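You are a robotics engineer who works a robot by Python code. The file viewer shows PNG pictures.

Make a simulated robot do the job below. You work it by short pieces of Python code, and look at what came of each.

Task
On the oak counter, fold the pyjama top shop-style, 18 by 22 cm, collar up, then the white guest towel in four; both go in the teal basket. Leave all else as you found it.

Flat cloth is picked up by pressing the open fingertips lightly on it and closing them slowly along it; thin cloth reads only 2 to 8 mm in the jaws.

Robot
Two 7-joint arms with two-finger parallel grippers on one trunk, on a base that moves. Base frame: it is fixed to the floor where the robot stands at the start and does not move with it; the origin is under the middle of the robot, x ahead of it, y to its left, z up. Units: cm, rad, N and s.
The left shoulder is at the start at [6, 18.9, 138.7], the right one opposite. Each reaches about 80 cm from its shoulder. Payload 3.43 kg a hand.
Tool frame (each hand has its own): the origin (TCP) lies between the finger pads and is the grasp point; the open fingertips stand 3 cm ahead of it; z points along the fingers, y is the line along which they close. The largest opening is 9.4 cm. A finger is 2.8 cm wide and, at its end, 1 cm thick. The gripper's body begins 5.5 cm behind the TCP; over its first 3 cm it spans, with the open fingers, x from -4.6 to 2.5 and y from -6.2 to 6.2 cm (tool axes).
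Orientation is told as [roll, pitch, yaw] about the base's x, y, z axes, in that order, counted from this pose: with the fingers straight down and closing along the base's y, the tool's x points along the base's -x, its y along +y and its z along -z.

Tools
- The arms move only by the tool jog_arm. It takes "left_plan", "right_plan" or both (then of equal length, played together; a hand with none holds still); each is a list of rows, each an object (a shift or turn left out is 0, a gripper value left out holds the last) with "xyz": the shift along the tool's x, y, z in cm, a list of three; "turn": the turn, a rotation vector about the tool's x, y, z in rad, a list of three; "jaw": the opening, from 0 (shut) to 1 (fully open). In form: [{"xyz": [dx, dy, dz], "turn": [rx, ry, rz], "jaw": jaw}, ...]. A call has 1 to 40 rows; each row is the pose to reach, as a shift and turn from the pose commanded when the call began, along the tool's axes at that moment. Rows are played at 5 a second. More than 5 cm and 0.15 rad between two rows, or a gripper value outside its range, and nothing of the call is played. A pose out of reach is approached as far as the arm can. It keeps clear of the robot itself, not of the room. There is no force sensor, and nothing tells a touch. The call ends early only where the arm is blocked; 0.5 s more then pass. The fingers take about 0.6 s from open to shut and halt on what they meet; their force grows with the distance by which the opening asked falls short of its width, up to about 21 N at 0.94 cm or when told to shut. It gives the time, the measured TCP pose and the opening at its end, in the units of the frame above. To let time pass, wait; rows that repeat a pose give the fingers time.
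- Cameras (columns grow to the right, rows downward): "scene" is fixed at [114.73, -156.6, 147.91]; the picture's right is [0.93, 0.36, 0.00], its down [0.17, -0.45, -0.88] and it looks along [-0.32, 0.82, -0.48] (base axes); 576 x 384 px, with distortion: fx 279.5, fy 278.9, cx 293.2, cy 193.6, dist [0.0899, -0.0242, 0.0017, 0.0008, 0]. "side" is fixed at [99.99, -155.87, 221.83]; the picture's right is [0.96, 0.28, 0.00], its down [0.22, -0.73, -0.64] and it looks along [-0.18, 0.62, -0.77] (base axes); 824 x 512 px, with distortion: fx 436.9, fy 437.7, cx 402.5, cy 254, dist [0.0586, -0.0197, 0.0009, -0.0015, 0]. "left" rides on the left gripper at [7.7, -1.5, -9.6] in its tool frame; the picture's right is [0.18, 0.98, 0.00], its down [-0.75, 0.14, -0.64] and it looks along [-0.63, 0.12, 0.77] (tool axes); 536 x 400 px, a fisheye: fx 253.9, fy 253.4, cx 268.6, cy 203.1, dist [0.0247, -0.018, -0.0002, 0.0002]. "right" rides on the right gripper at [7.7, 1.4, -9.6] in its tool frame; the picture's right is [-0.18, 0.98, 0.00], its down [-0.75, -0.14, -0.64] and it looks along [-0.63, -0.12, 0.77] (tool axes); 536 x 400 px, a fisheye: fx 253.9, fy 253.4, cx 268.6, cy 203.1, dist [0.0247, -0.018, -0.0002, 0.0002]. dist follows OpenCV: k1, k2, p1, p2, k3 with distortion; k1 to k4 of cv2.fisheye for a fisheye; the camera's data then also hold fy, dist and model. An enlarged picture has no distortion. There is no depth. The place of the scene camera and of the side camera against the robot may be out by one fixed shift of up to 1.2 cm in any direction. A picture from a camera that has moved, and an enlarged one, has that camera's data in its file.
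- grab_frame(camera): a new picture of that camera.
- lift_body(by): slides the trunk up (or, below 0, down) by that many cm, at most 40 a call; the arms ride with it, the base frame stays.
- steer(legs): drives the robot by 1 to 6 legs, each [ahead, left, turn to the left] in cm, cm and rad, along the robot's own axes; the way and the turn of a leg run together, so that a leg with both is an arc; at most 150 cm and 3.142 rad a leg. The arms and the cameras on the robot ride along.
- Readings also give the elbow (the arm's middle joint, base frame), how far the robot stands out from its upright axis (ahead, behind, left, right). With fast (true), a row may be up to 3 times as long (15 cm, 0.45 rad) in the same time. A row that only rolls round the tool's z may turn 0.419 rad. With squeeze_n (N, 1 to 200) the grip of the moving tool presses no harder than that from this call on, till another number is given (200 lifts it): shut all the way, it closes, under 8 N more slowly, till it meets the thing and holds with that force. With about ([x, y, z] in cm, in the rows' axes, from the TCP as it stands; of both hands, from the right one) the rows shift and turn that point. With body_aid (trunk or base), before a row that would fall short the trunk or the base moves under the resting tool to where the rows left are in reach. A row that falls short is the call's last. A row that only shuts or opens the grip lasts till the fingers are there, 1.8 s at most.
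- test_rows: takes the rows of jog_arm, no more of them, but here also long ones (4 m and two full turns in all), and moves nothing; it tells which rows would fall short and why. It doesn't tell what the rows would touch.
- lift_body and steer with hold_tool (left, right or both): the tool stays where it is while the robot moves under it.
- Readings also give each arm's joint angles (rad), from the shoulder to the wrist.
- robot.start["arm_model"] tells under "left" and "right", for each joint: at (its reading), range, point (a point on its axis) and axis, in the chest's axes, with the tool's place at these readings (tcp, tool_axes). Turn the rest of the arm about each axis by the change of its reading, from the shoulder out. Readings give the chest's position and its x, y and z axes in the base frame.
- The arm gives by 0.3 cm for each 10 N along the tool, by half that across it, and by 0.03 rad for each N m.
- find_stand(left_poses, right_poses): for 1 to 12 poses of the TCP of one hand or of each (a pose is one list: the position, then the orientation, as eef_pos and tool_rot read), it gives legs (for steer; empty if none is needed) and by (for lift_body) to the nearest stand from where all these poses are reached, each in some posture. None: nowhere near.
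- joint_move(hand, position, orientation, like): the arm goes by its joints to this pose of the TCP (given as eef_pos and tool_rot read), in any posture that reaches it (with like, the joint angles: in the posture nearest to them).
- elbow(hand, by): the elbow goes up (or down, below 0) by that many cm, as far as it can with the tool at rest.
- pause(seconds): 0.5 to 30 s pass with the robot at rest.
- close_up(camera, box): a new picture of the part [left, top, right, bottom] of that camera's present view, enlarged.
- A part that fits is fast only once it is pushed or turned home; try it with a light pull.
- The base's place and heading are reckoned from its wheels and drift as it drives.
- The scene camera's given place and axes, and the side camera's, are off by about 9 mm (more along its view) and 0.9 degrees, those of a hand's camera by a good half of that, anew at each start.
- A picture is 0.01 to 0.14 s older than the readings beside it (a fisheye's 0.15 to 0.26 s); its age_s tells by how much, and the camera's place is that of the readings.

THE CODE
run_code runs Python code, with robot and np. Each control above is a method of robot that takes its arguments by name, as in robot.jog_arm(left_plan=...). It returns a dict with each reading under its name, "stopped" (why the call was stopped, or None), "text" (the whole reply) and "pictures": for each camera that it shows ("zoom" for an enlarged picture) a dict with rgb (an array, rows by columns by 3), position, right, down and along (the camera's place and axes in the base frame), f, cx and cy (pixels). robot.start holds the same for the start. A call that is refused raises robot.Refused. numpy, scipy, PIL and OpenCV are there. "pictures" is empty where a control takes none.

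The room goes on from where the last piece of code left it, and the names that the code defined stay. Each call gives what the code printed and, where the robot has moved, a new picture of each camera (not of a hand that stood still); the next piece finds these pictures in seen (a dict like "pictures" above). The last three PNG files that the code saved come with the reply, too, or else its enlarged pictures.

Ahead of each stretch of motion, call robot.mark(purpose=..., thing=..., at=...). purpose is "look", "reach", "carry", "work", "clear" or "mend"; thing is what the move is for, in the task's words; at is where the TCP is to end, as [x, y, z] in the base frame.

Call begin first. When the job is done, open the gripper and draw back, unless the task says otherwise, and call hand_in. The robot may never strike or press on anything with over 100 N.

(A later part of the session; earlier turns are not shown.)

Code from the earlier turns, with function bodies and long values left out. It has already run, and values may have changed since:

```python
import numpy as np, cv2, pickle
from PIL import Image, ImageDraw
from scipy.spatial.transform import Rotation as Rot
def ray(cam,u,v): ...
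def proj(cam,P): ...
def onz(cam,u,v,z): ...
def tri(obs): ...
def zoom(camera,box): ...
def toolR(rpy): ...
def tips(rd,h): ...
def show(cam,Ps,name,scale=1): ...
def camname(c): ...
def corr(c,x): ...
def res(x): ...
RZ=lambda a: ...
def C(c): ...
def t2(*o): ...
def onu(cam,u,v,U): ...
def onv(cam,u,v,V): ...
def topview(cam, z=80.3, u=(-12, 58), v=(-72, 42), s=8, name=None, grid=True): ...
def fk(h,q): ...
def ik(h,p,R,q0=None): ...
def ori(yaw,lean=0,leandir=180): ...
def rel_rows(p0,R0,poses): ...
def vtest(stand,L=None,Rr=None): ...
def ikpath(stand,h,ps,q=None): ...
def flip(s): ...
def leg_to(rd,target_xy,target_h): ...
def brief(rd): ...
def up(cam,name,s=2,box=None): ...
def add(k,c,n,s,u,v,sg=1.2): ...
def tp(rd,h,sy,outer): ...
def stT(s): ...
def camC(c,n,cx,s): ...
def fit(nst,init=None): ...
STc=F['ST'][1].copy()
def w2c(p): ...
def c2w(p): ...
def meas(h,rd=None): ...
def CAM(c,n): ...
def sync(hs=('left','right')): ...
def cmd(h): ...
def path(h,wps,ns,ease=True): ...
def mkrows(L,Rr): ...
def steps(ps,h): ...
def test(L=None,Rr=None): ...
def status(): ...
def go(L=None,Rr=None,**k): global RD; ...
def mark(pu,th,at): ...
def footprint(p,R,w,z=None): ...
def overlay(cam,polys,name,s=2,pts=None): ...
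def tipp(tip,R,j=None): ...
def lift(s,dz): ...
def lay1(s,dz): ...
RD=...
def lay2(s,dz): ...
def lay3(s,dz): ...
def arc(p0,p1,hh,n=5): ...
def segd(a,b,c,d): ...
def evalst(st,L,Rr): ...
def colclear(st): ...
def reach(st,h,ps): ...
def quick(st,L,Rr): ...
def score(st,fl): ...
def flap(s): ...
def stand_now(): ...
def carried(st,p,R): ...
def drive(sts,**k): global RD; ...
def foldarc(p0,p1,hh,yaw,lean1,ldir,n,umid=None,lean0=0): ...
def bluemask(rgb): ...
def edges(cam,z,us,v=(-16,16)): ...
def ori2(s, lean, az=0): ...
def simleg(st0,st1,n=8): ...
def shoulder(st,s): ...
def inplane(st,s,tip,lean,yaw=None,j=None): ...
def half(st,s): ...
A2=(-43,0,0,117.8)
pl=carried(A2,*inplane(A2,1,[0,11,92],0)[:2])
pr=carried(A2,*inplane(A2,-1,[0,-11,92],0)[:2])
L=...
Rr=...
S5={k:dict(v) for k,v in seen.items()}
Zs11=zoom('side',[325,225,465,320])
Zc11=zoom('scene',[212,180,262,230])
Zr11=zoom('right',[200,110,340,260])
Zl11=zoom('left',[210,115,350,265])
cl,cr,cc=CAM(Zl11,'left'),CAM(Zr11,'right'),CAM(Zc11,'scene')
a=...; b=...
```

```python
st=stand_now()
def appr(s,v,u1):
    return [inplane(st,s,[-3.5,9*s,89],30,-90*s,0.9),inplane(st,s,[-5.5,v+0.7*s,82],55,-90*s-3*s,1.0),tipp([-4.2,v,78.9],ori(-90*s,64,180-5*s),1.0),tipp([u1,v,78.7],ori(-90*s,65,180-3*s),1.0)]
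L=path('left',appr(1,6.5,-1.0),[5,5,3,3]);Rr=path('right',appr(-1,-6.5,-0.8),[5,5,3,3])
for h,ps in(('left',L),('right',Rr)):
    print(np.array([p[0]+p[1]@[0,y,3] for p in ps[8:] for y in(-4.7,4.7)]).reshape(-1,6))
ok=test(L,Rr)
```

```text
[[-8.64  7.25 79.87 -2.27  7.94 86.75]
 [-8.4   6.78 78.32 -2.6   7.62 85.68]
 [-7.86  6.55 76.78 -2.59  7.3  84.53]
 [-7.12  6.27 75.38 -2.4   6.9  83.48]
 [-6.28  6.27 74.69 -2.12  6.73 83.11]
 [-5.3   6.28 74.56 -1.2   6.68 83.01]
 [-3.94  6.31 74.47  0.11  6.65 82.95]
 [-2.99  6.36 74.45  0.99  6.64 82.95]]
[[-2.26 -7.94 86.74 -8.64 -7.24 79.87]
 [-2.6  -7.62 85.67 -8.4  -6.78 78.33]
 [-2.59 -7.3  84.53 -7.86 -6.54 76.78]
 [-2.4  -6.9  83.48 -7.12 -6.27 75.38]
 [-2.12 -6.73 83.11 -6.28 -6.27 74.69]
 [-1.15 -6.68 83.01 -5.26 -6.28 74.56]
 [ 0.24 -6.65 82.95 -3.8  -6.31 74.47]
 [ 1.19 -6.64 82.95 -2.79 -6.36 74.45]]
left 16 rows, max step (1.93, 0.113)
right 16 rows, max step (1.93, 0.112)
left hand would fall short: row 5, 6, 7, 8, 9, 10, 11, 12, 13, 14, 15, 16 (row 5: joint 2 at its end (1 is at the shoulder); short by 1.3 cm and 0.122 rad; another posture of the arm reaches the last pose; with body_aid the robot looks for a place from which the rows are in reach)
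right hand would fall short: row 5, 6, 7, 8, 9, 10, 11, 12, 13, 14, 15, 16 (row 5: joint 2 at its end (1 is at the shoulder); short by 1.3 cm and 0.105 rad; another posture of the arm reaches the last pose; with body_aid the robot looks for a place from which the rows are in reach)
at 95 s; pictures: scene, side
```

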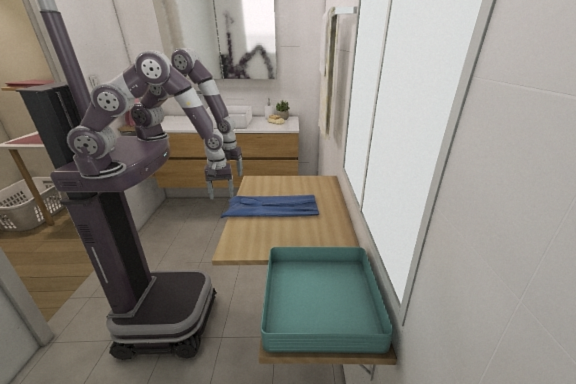

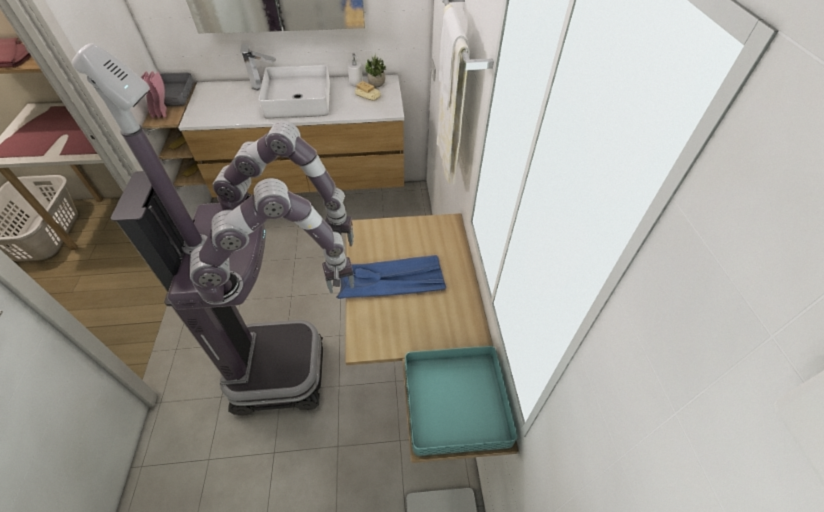

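```python
def tq(L,Rr):
    try: t=robot.test_rows(**mkrows(L,Rr))['text']
    except robot.Refused as e: t=str(e)
    return t[:160].replace('\n',' | ')
def apprv(s,v,u1,mid,lean,keepyaw):
    y=None if keepyaw else -90*s
    return [inplane(st,s,[mid[0],mid[1]*s,mid[2]],lean,y,0.9),inplane(st,s,[-5.5,v+0.7*s,82],55,y,1.0),tipp([-4.2,v,78.9],ori(-90*s,64,180-5*s),1.0),tipp([u1,v,78.7],ori(-90*s,65,180-3*s),1.0)]
for mid in ([-3.5,9,89],[0,10,92],[3,10,94],[-2,9,86]):
  for lean,ns in ((30,[4,4,3,3]),(40,[5,3,3,3]),(35,[8,4,3,3])):
    for ky in(True,False):
        L=path('left',apprv(1,6.5,-1,mid,lean,ky),ns);Rr=path('right',apprv(-1,-6.5,-.8,mid,lean,ky),ns)
        print(mid,lean,ky,steps(L,'left'),tq(L,Rr))
L=apprv(1,6.5,-1,[-3,9,89],35,True);Rr=apprv(-1,-6.5,-.8,[-3,9,89],35,True);print('long rows',tq(L,Rr))
```

```text
[-3.5, 9, 89] 30 True (2.39, 0.131) left hand would fall short: row 11 (row 11: the arm would meet the other arm; short by 0.5 cm and 0.07 rad; another posture of the arm reaches the last pose; wi
[-3.5, 9, 89] 30 False (2.39, 0.141) left hand would fall short: row 4, 5, 6, 7, 8, 9, 10, 11, 12, 13, 14 (row 4: joint 2 at its end (1 is at the shoulder); short by 1.3 cm and 0.122 rad; another p
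[-3.5, 9, 89] 40 True (3.23, 0.14) left hand would fall short: row 11 (row 11: the arm would meet the other arm; short by 0.5 cm and 0.07 rad; another posture of the arm reaches the last pose; wi
[-3.5, 9, 89] 40 False (3.23, 0.146) left hand would fall short: row 4, 5, 6, 7, 8, 9, 10, 11, 12, 13, 14 (row 4: joint 2 at its end (1 is at the shoulder); short by 1.4 cm and 0.14 rad; another po
[-3.5, 9, 89] 35 True (2.47, 0.119) left hand would fall short: row 15 (row 15: the arm would meet the other arm; short by 0.5 cm and 0.07 rad; another posture of the arm reaches the last pose; wi
[-3.5, 9, 89] 35 False (2.47, 0.102) left hand would fall short: row 6, 7, 8, 9, 10, 11, 12, 13, 14, 15, 16, 17, 18 (row 6: joint 2 at its end (1 is at the shoulder); short by 0.4 cm and 0.035 rad;
[0, 10, 92] 30 True (4.19, 0.13) left hand would fall short: row 11 (row 11: the arm would meet the robot's body; short by 0.5 cm and 0.07 rad; another posture of the arm reaches the last pose;
[0, 10, 92] 30 False (4.19, 0.141) left hand would fall short: row 11 (row 11: the arm would meet the robot's body; short by 0.5 cm and 0.052 rad; another posture of the arm reaches the last pose
[0, 10, 92] 40 True (5.48, 0.139) left hand would fall short: row 11 (row 11: the arm would meet the robot's body; short by 0.5 cm and 0.07 rad; another posture of the arm reaches the last pose;
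[0, 10, 92] 40 False (5.48, 0.146) left hand would fall short: row 4, 5, 6, 7, 8, 9, 10, 11, 12, 13, 14 (row 4: joint 2 at its end (1 is at the shoulder); short by 0.2 cm and 0.087 rad; another p
[0, 10, 92] 35 True (4.15, 0.119) left hand would fall short: row 15 (row 15: the arm would meet the robot's body; short by 0.5 cm and 0.07 rad; another posture of the arm reaches the last pose;
[0, 10, 92] 35 False (4.15, 0.102) right hand would fall short: row 7, 8, 9, 10, 11, 12, 13, 14, 15, 16, 17, 18 (row 7: joint 2 at its end (1 is at the shoulder); short by 0.2 cm and 0.052 rad; a
[3, 10, 94] 30 True (5.43, 0.13) left hand would fall short: row 11 (row 11: the arm would meet the robot's body; short by 0.5 cm and 0.07 rad; another posture of the arm reaches the last pose;
[3, 10, 94] 30 False (5.43, 0.141) left hand would fall short: row 11 (row 11: the arm would meet the other arm; short by 0.5 cm and 0.052 rad; another posture of the arm reaches the last pose; w
[3, 10, 94] 40 True (7.16, 0.139) left hand would fall short: row 11 (row 11: the arm would meet the other arm; short by 0.5 cm and 0.07 rad; another posture of the arm reaches the last pose; wi
[3, 10, 94] 40 False (7.16, 0.146) left hand would fall short: row 5 (row 5: joint 2 at its end (1 is at the shoulder); short by 0.1 cm and 0.157 rad; another posture of the arm reaches the last 
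[3, 10, 94] 35 True (5.35, 0.119) left hand would fall short: row 15 (row 15: the arm would meet the robot's body; short by 0.5 cm and 0.07 rad; another posture of the arm reaches the last pose;
[3, 10, 94] 35 False (5.35, 0.102) left hand would fall short: row 15 (row 15: the arm would meet the other arm; short by 0.5 cm and 0.052 rad; another posture of the arm reaches the last pose; w
[-2, 9, 86] 30 True (2.11, 0.131) left hand would fall short: row 11 (row 11: the arm would meet the robot's body; short by 0.5 cm and 0.07 rad; another posture of the arm reaches the last pose;
[-2, 9, 86] 30 False (2.11, 0.141) left hand would fall short: row 11 (row 11: the arm would meet the other arm; short by 0.5 cm and 0.052 rad; another posture of the arm reaches the last pose; w
[-2, 9, 86] 40 True (2.39, 0.14) left hand would fall short: row 11 (row 11: the arm would meet the other arm; short by 0.5 cm and 0.07 rad; another posture of the arm reaches the last pose; wi
[-2, 9, 86] 40 False (2.39, 0.146) left hand would fall short: row 4, 5, 6, 7, 8, 9, 10, 11, 12, 13, 14 (row 4: joint 2, 3 at its end (1 is at the shoulder); short by 1.6 cm and 0.122 rad; anothe
[-2, 9, 86] 35 True (1.87, 0.119) left hand would fall short: row 15 (row 15: the arm would meet the other arm; short by 0.5 cm and 0.07 rad; another posture of the arm reaches the last pose; wi
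[-2, 9, 86] 35 False (1.87, 0.102) left hand would fall short: row 6, 7, 8, 9, 10, 11, 12, 13, 14, 15, 16, 17, 18 (row 6: joint 3 at its end (1 is at the shoulder); short by 0.4 cm and 0.017 rad;
long rows every row is in reach
at 95 s; pictures: scene, side
```

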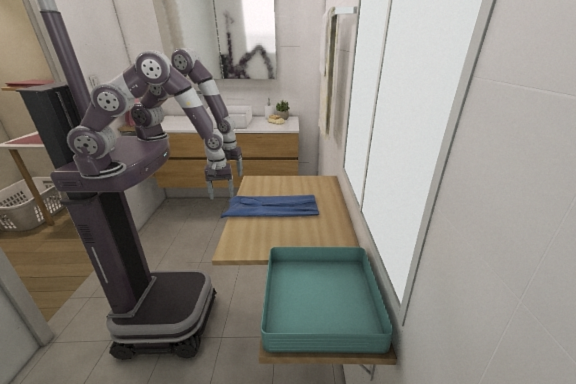

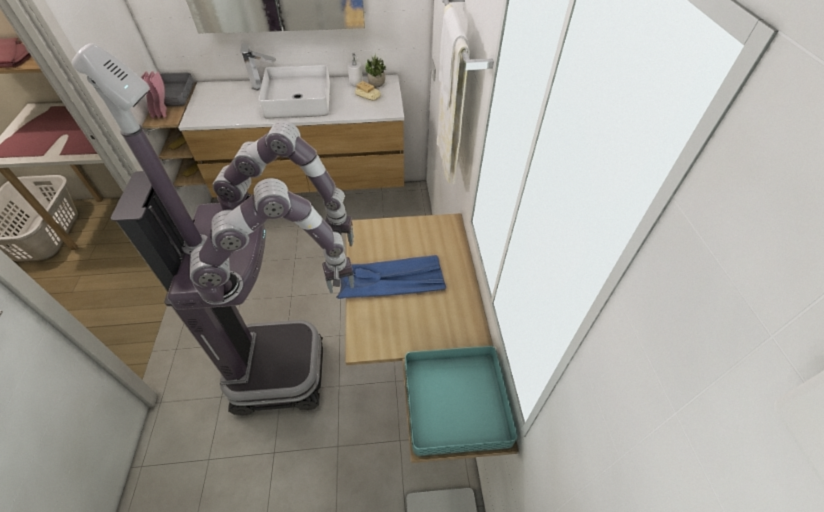

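```python
def appr(s,v,u1):
    return [inplane(st,s,[-3,9*s,88.5],30,None,0.9),inplane(st,s,[-5.5,v+1.0*s,82],55,None,1.0),tipp([-4.2,v+0.7*s,78.9],ori2(s,64,14),1.0),tipp([u1,v,78.7],ori2(s,65,12),1.0)]
L=path('left',appr(1,6.3,-1.1),[4,5,3,3]);Rr=path('right',appr(-1,-6.3,-0.9),[4,5,3,3])
if test(L,Rr):
    mark('reach','pyjama top collar end',L[-1][0]);go(L,Rr)
    Z=zoom('scene',[195,175,265,245]);Z=zoom('left',[150,80,390,280]);Z=zoom('right',[150,80,390,280])
```

```text
left 15 rows, max step (1.8, 0.131)
right 15 rows, max step (1.8, 0.132)
every row is in reach
t 98.4 stopped None chest z 117.28
  left [-3.76  6.92 79.92] err [ 0.    0.06 -0.05] rot err [0.001, -0.003, 0.002] w 9.21 q [-0.5   1.09  0.97  1.57  0.27 -1.6  -1.44]
  right [-3.56 -6.85 80.02] err [-0.    0.02  0.05] rot err [0.002, 0.001, -0.002] w 9.24 q [-0.5   1.13  0.89  1.62  0.26 -1.62 -1.44]
at 98 s; pictures: scene, right, left, side, 213_zoom.png, 214_zoom.png, 215_zoom.png
```

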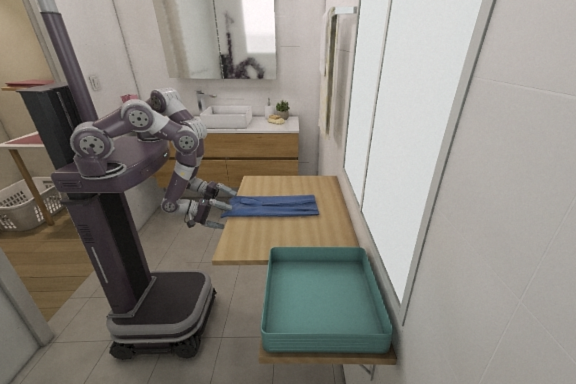

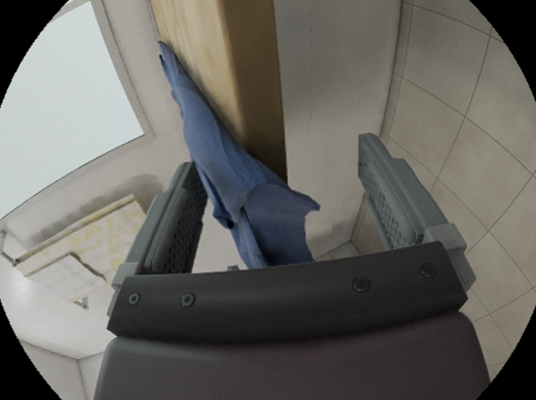

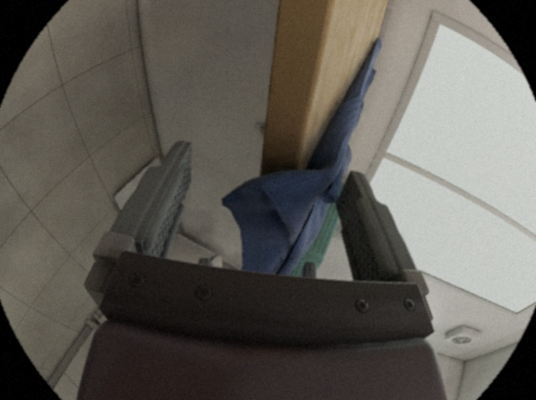

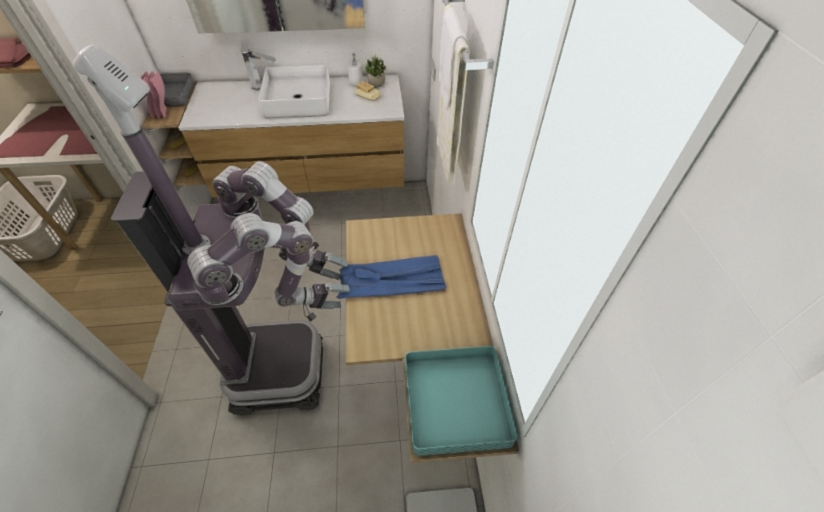

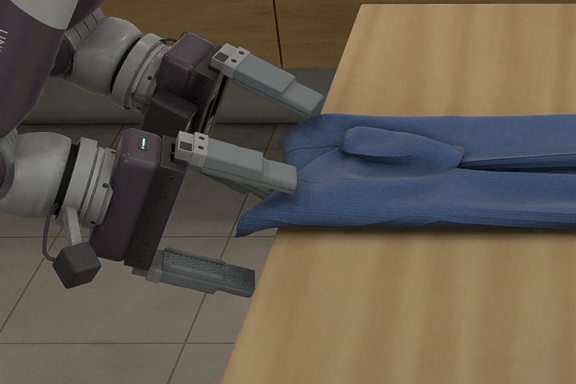

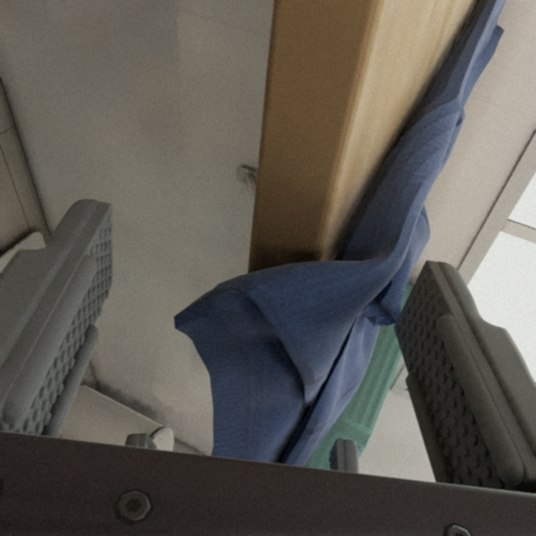

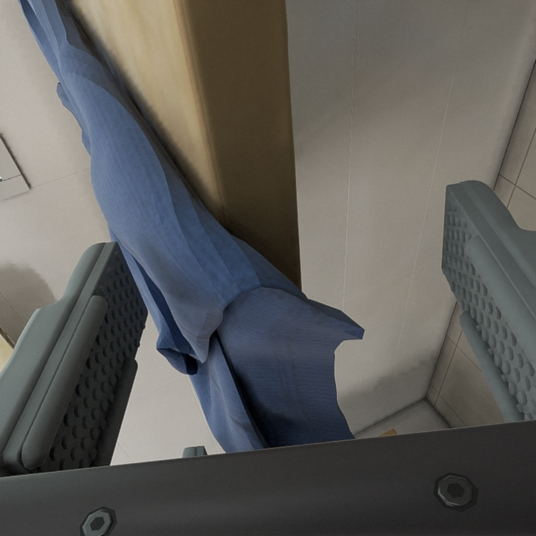

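```python
cl=CAM(seen['left'],'left');cr=CAM(seen['right'],'right')
print('edge top/bottom L',onu(cl,325,60,-0.4),onu(cl,272,60,-0.4),' R',onu(cr,232,60,-0.15),onu(cr,279,60,-0.15))
def scoop(s,v,du):
    return [tipp([0.7+du,v-0.3*s,78.9],ori2(s,73,13),1.0),tipp([0.3+du,v-0.25*s,79.2],ori2(s,73,13),0.82),tipp([-0.9+du,v,79.8],ori2(s,72,13),0.6),tipp([-1.15+du,v,80.6],ori2(s,70,13),0.06),tipp([-1.15+du,v,80.6],ori2(s,70,13),0.0)]
L=path('left',scoop(1,6.3,0),[2,2,3,6,1],ease=False);Rr=path('right',scoop(-1,-6.3,0.2),[2,2,3,6,1],ease=False)
print(np.array([np.r_[p[0]+p[1]@[0,-4.7*p[2],3],p[0]+p[1]@[0,4.7*p[2],3]] for p in L]))
ok=test(L,Rr)
```

```text
edge top/bottom L [-0.4  13.35 80.17] [-0.4  12.66 77.72]  R [ -0.15 -12.64  80.2 ] [ -0.15 -12.06  77.93]
[[-1.84  6.51 74.41  1.45  5.79 83.19]
 [-0.64  6.31 74.41  2.04  5.69 83.39]
 [-0.72  6.31 74.96  1.72  5.74 83.14]
 [-0.8   6.3  75.51  1.4   5.8  82.89]
 [-1.12  6.37 76.05  0.92  5.9  82.75]
 [-1.44  6.43 76.58  0.44  6.   82.62]
 [-1.75  6.5  77.12 -0.05  6.1  82.48]
 [-1.68  6.47 77.66 -0.21  6.13 82.21]
 [-1.6   6.44 78.2  -0.37  6.16 81.94]
 [-1.52  6.41 78.73 -0.53  6.19 81.67]
 [-1.43  6.38 79.27 -0.7   6.22 81.4 ]
 [-1.34  6.35 79.8  -0.88  6.25 81.13]
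 [-1.24  6.32 80.34 -1.06  6.28 80.86]
 [-1.15  6.3  80.6  -1.15  6.3  80.6 ]]
left 14 rows, max step (0.84, 0.07)
right 14 rows, max step (0.84, 0.07)
every row is in reach
at 98 s; pictures: scene, side
```

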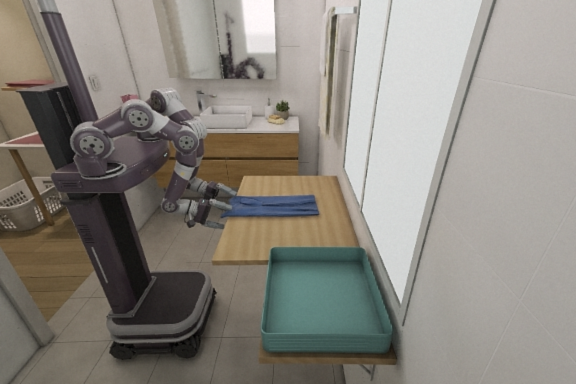

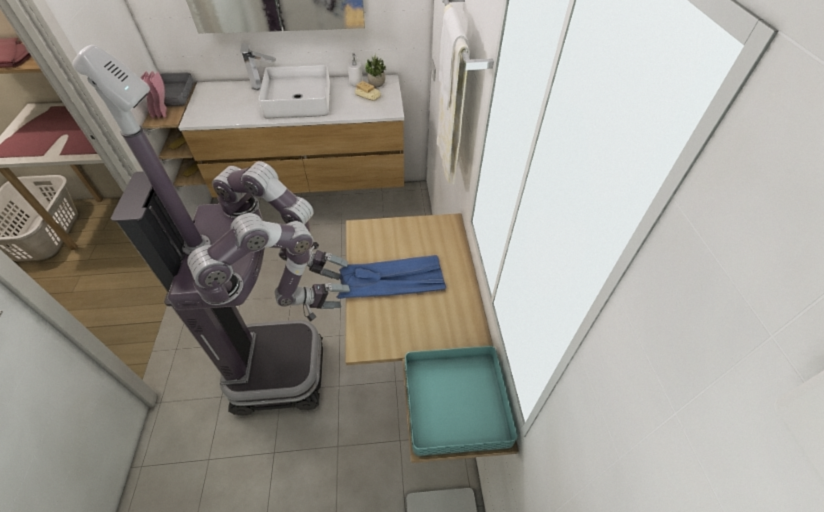

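```python
L=path('left',scoop(1,6.3,0.15),[2,2,3,6,1],ease=False);Rr=path('right',scoop(-1,-6.3,0.35),[2,2,3,6,1],ease=False)
go(L,Rr,squeeze_n=13)
Z=zoom('scene',[195,175,265,245]);Z=zoom('left',[150,80,390,280]);Z=zoom('right',[150,80,390,280])
```

```text
t 102.5 stopped None chest z 117.28
  left [-3.72  7.   81.64] err [0.03 0.06 0.01] rot err [-0.002, 0.002, -0.006] w 0.38 q [-0.47  1.07  1.    1.57  0.23 -1.71 -1.45]
  right [-3.54 -6.87 81.6 ] err [ 0.01  0.06 -0.03] rot err [0.003, 0.005, -0.001] w 0.66 q [-0.48  1.12  0.92  1.62  0.24 -1.72 -1.44]
at 103 s; pictures: scene, right, left, side, 220_zoom.png, 221_zoom.png, 222_zoom.png
```

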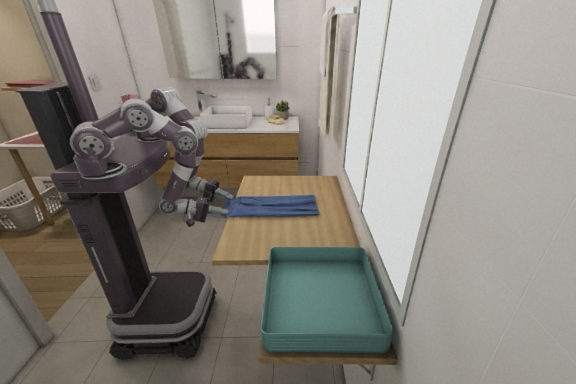

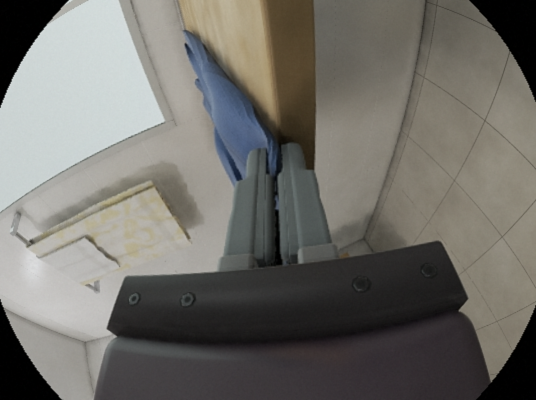

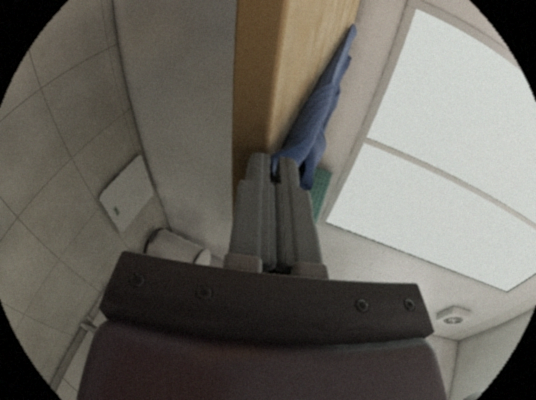

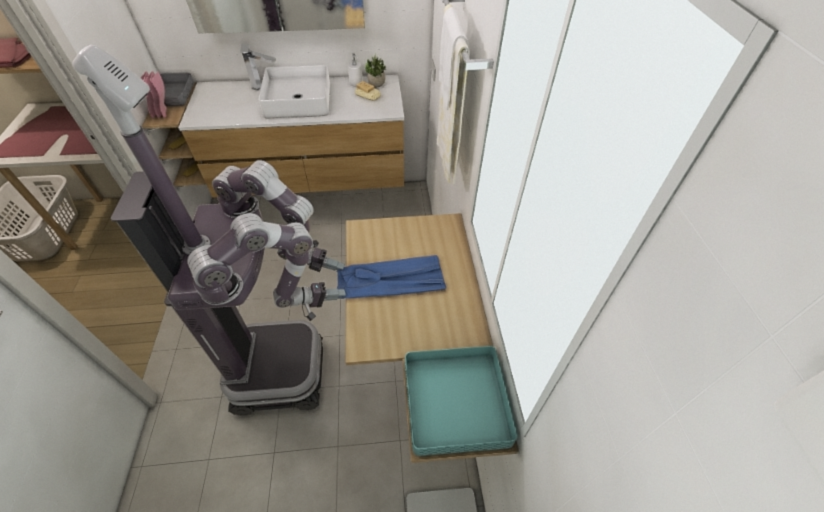

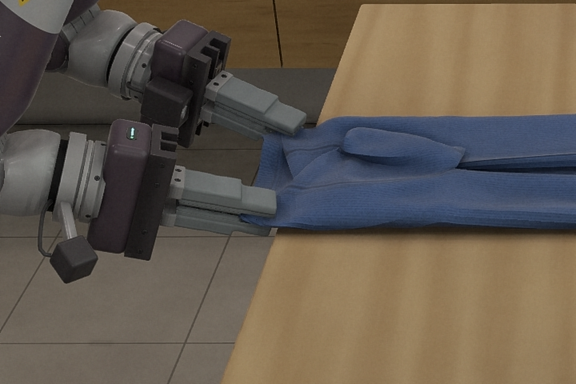

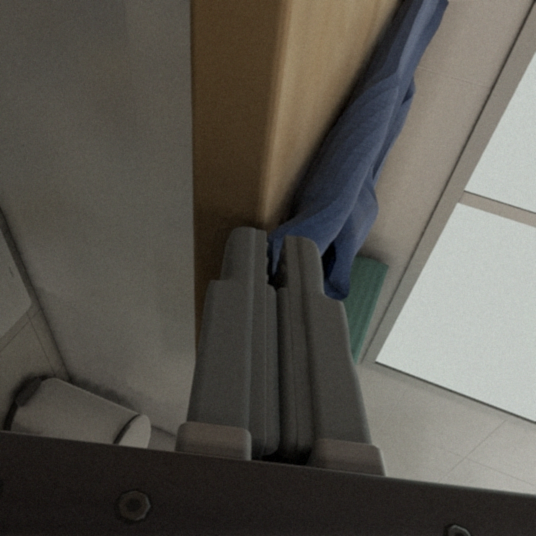

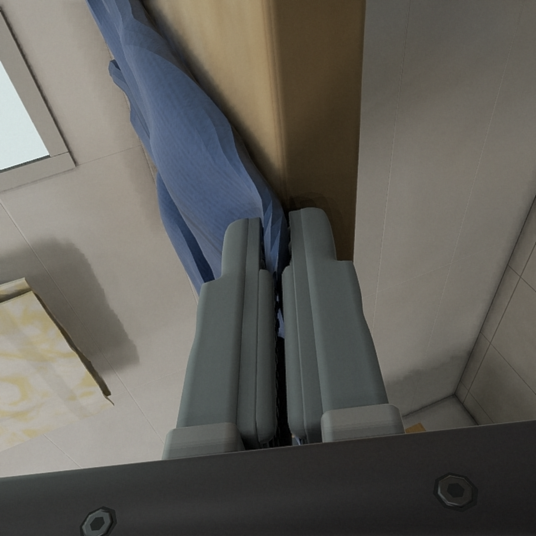

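```python
Ztw1=zoom('right',[0,160,210,310]);RDtw1=RD;STtw1=STc.copy()
def up1(s,lean2=14): 
    v=6.3*s
    return [inplane(st,s,[-1.6,v,85],60),inplane(st,s,[-3,v,92.5],40),inplane(st,s,[-3.5,v,99.5],lean2)]
for l2 in(14,8,20):
    L=path('left',up1(1,l2),[4,6,6]);Rr=path('right',up1(-1,l2),[4,6,6]);t=tq(L,Rr);print(l2,t)
    if 'every' in t: break
if 'every' in t:
    mark('work','pyjama top collar end',L[-1][0]);go(L,Rr)
    Zc12=zoom('scene',[200,130,330,240]);Zs12=zoom('side',[315,200,455,320])
    topview(CAM(Zs12,'side'),z=80.7,u=(-10,44),v=(-16,24),s=14,name='a.png');Image.fromarray(Zc12['rgb']).resize((1152,768),Image.BICUBIC).save('c.png');Image.fromarray(Ztw1['rgb']).save('b.png')
```

```text
14 every row is in reach
t 107.5 stopped None chest z 117.62
  left [ -4.19   6.61 102.42] err [-0.01  0.05  0.01] rot err [-0.005, -0.004, -0.002] w 0.38 q [-0.35  0.23  0.3   2.15  0.01  0.21 -1.58]
  right [ -4.17  -6.49 102.45] err [0.01 0.07 0.04] rot err [-0.0, 0.0, -0.0] w 0.59 q [-0.37  0.28  0.22  2.18 -0.01  0.21 -1.57]
at 108 s; pictures: scene, right, left, side, a.png, c.png, b.png
```

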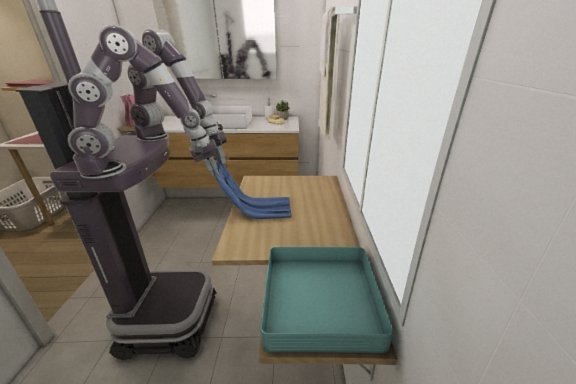

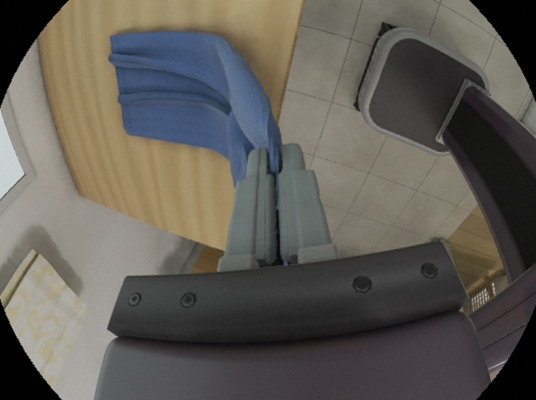

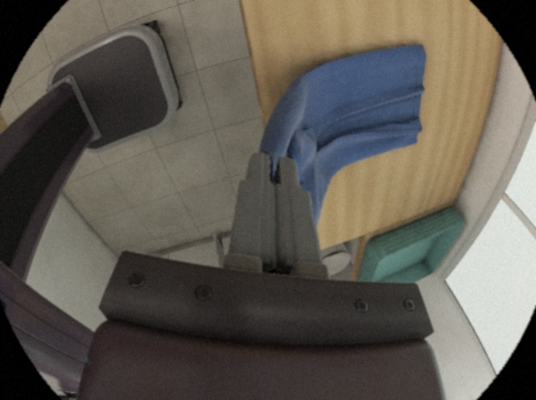

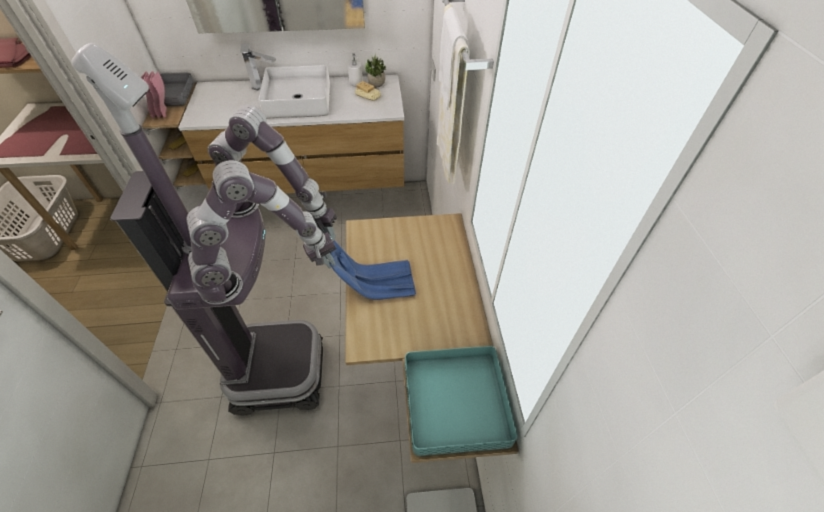

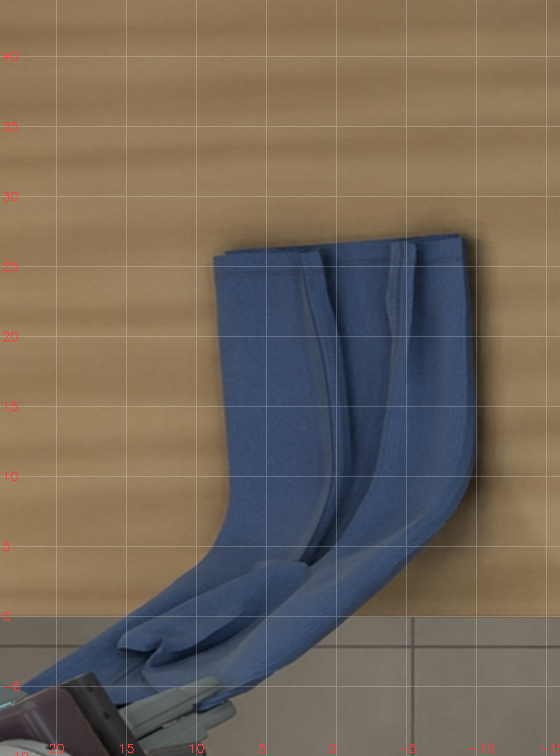

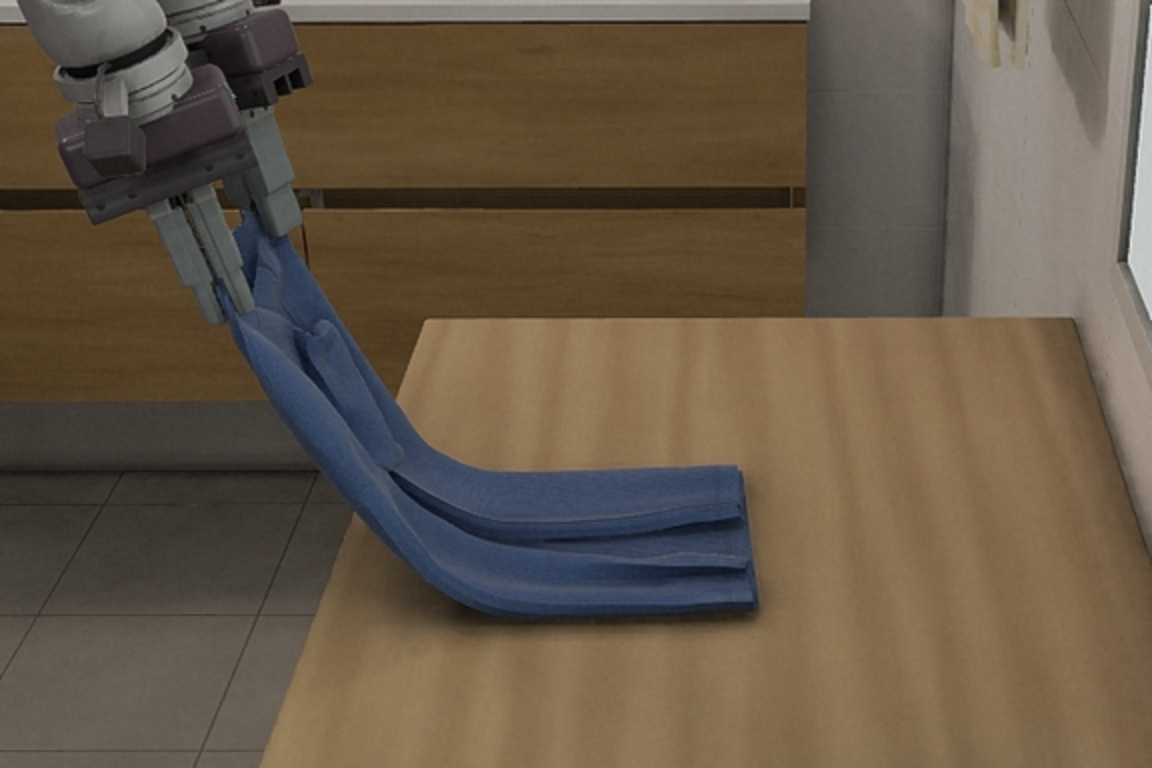

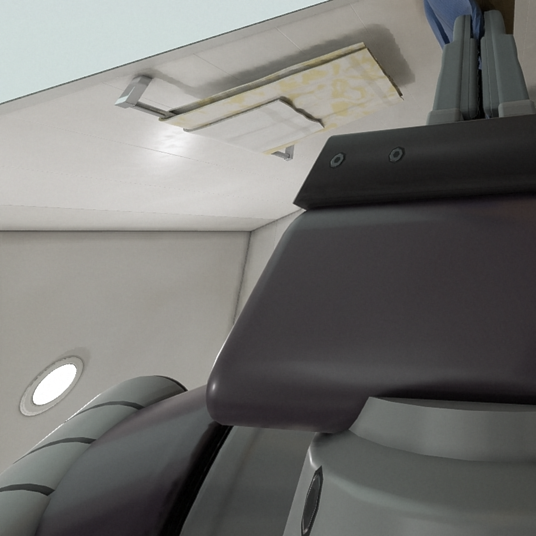

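```python
def orih(s,lean,out,toe): # lean toward robot, lean outward, toe-in of the closing line
    return Rot.from_rotvec([-np.radians(out)*s,0,0]).as_matrix()@Rot.from_rotvec([0,-np.radians(lean),0]).as_matrix()@ori(-90*s-toe*s)
def over(s):
    v=6.3*s-0.15;d=-0.2*s
    return [inplane(st,s,[-4.8,v,103],12),tipp([2+d*.3,v,100.8],orih(s,8,4,12)),tipp([9.5+d*.6,v,97.8],orih(s,5,5,8)),tipp([15.8+d,v-0.1,91],orih(s,3,6,5))]
L=path('left',over(1),[4,5,5,6]);Rr=path('right',over(-1),[4,5,5,6])
if test(L,Rr):
    mark('work','pyjama top collar end',L[-1][0]);go(L,Rr)
    Zc12=zoom('scene',[215,150,315,235]);Zs12=zoom('side',[325,215,445,320])
    gl=robot.grab_frame(camera='left')['pictures']['left'];gr=robot.grab_frame(camera='right')['pictures']['right']
    a=topview(CAM(gr,'right'),z=80.6,u=(-4,32),v=(-15,15),s=16);b=topview(CAM(gl,'left'),z=80.6,u=(-4,32),v=(-15,15),s=16);c=topview(CAM(Zs12,'side'),z=80.6,u=(-4,32),v=(-15,15),s=16)
    Image.fromarray(np.hstack([b,a,c])).save('b.png');Image.fromarray(Zc12['rgb']).resize((1152,768),Image.BICUBIC).save('c.png')
```

```text
left 20 rows, max step (1.92, 0.036)
right 20 rows, max step (1.95, 0.035)
every row is in reach
t 114.5 stopped None chest z 117.62
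  left [15.49  6.41 94.02] err [0.05 0.05 0.04] rot err [0.004, -0.0, -0.001] w 0.38 q [-0.2   1.04  0.07  1.18  0.13  0.78 -1.54]
  right [15.89 -6.86 93.98] err [0.05 0.   0.  ] rot err [0.0, 0.0, 0.0] w 0.63 q [-0.19  1.08  0.01  1.18  0.13  0.8  -1.55]
at 115 s; pictures: scene, right, left, side, b.png, c.png
```

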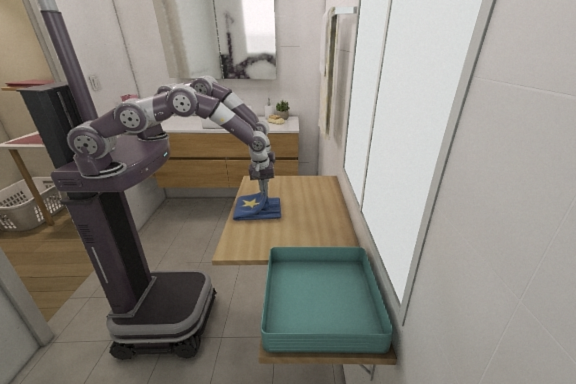

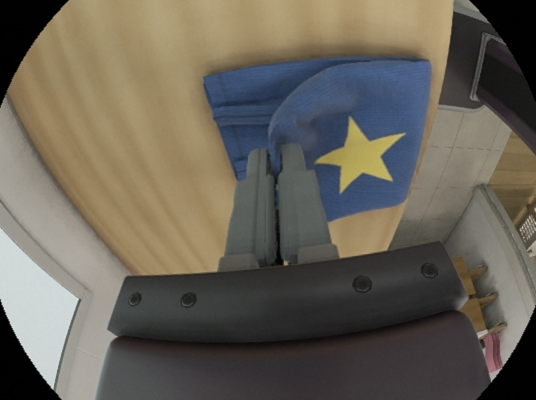

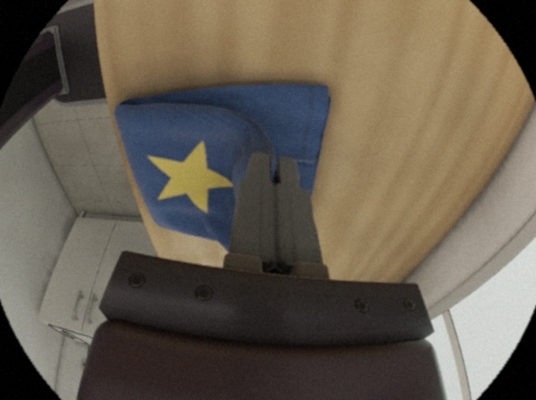

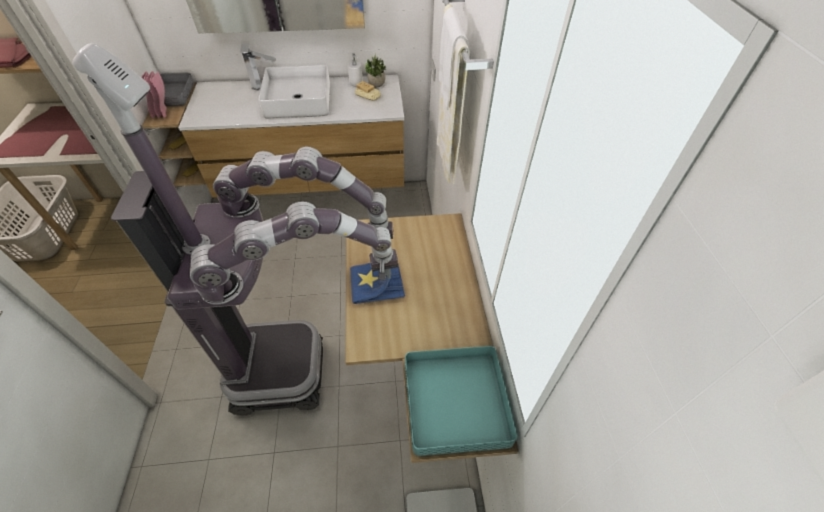

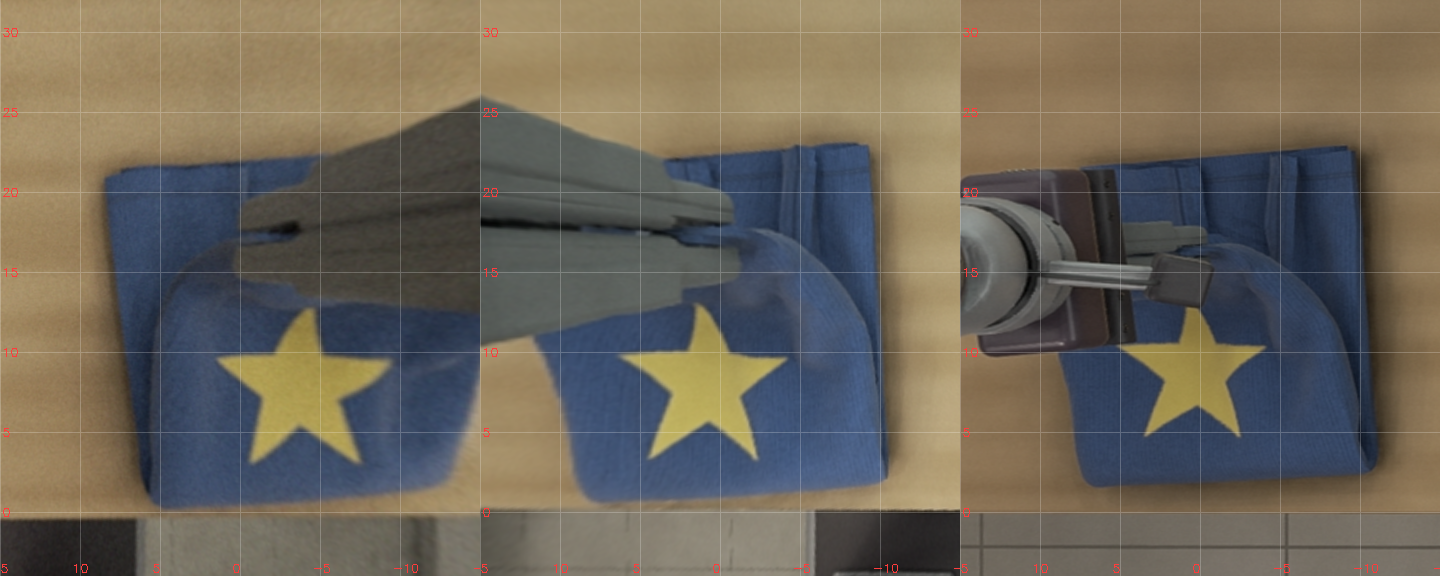

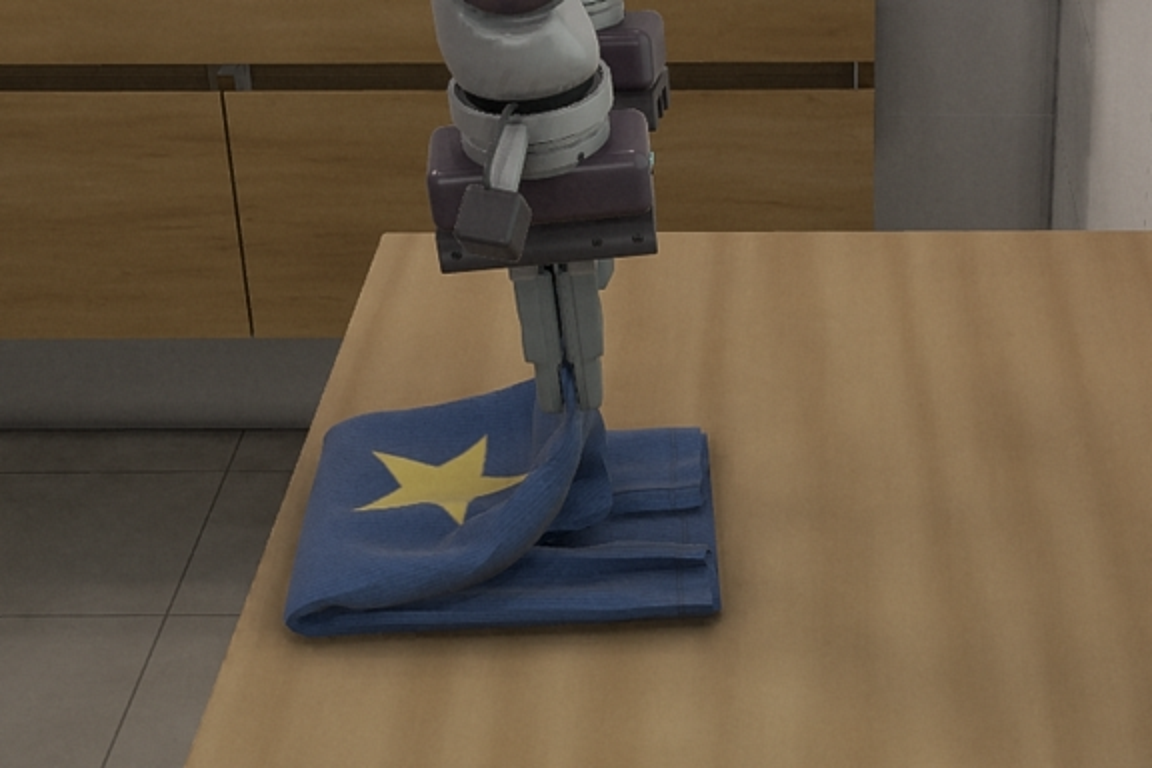

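```python
def relay(s):
    d=-0.4*s;v=lambda u:6.3*s-1.9+0.065*u
    return [tipp([11+d,v(14),95.8],orih(s,4,5,7)),tipp([3+d,v(5),97.2],orih(s,4,4,8)),tipp([8+d,v(9),95.0],orih(s,2,5,6)),tipp([13.3+d,v(14),89.8],orih(s,0,6,4)),tipp([16.2+d,v(17),85.2],orih(s,-2,6,3))]
L=path('left',relay(1),[4,5,4,4,4]);Rr=path('right',relay(-1),[4,5,4,4,4])
def look3(z=80.6,u=(-4,32),v=(-15,15),sbox=[325,215,445,320],cbox=[215,150,315,235]):
    global Zc12,Zs12,gl,gr
    Zc12=zoom('scene',cbox);Zs12=zoom('side',sbox)
    gl=robot.grab_frame(camera='left')['pictures']['left'];gr=robot.grab_frame(camera='right')['pictures']['right']
    a=topview(CAM(gr,'right'),z=z,u=u,v=v,s=16);b=topview(CAM(gl,'left'),z=z,u=u,v=v,s=16);c=topview(CAM(Zs12,'side'),z=z,u=u,v=v,s=16)
    Image.fromarray(np.hstack([b,a,c])).save('b.png');Image.fromarray(Zc12['rgb']).resize((1152,768),Image.BICUBIC).save('c.png')
if test(L,Rr):
    mark('mend','pyjama top collar end',L[-1][0]);go(L,Rr);look3(z=81.3)
```

```text
left 21 rows, max step (2.14, 0.013)
right 21 rows, max step (2.13, 0.013)
every row is in reach
t 119.4 stopped None chest z 117.62
  left [15.97  5.82 88.2 ] err [0.07 0.   0.02] rot err [0.0, -0.001, -0.001] w 0.38 q [-0.2   1.26  0.05  0.95  0.14  0.9  -1.51]
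  right [16.74 -7.41 88.12] err [ 0.04 -0.   -0.06] rot err [-0.004, 0.002, -0.002] w 0.63 q [-0.18  1.31 -0.01  0.93  0.13  0.93 -1.53]
at 119 s; pictures: scene, right, left, side, b.png, c.png
```

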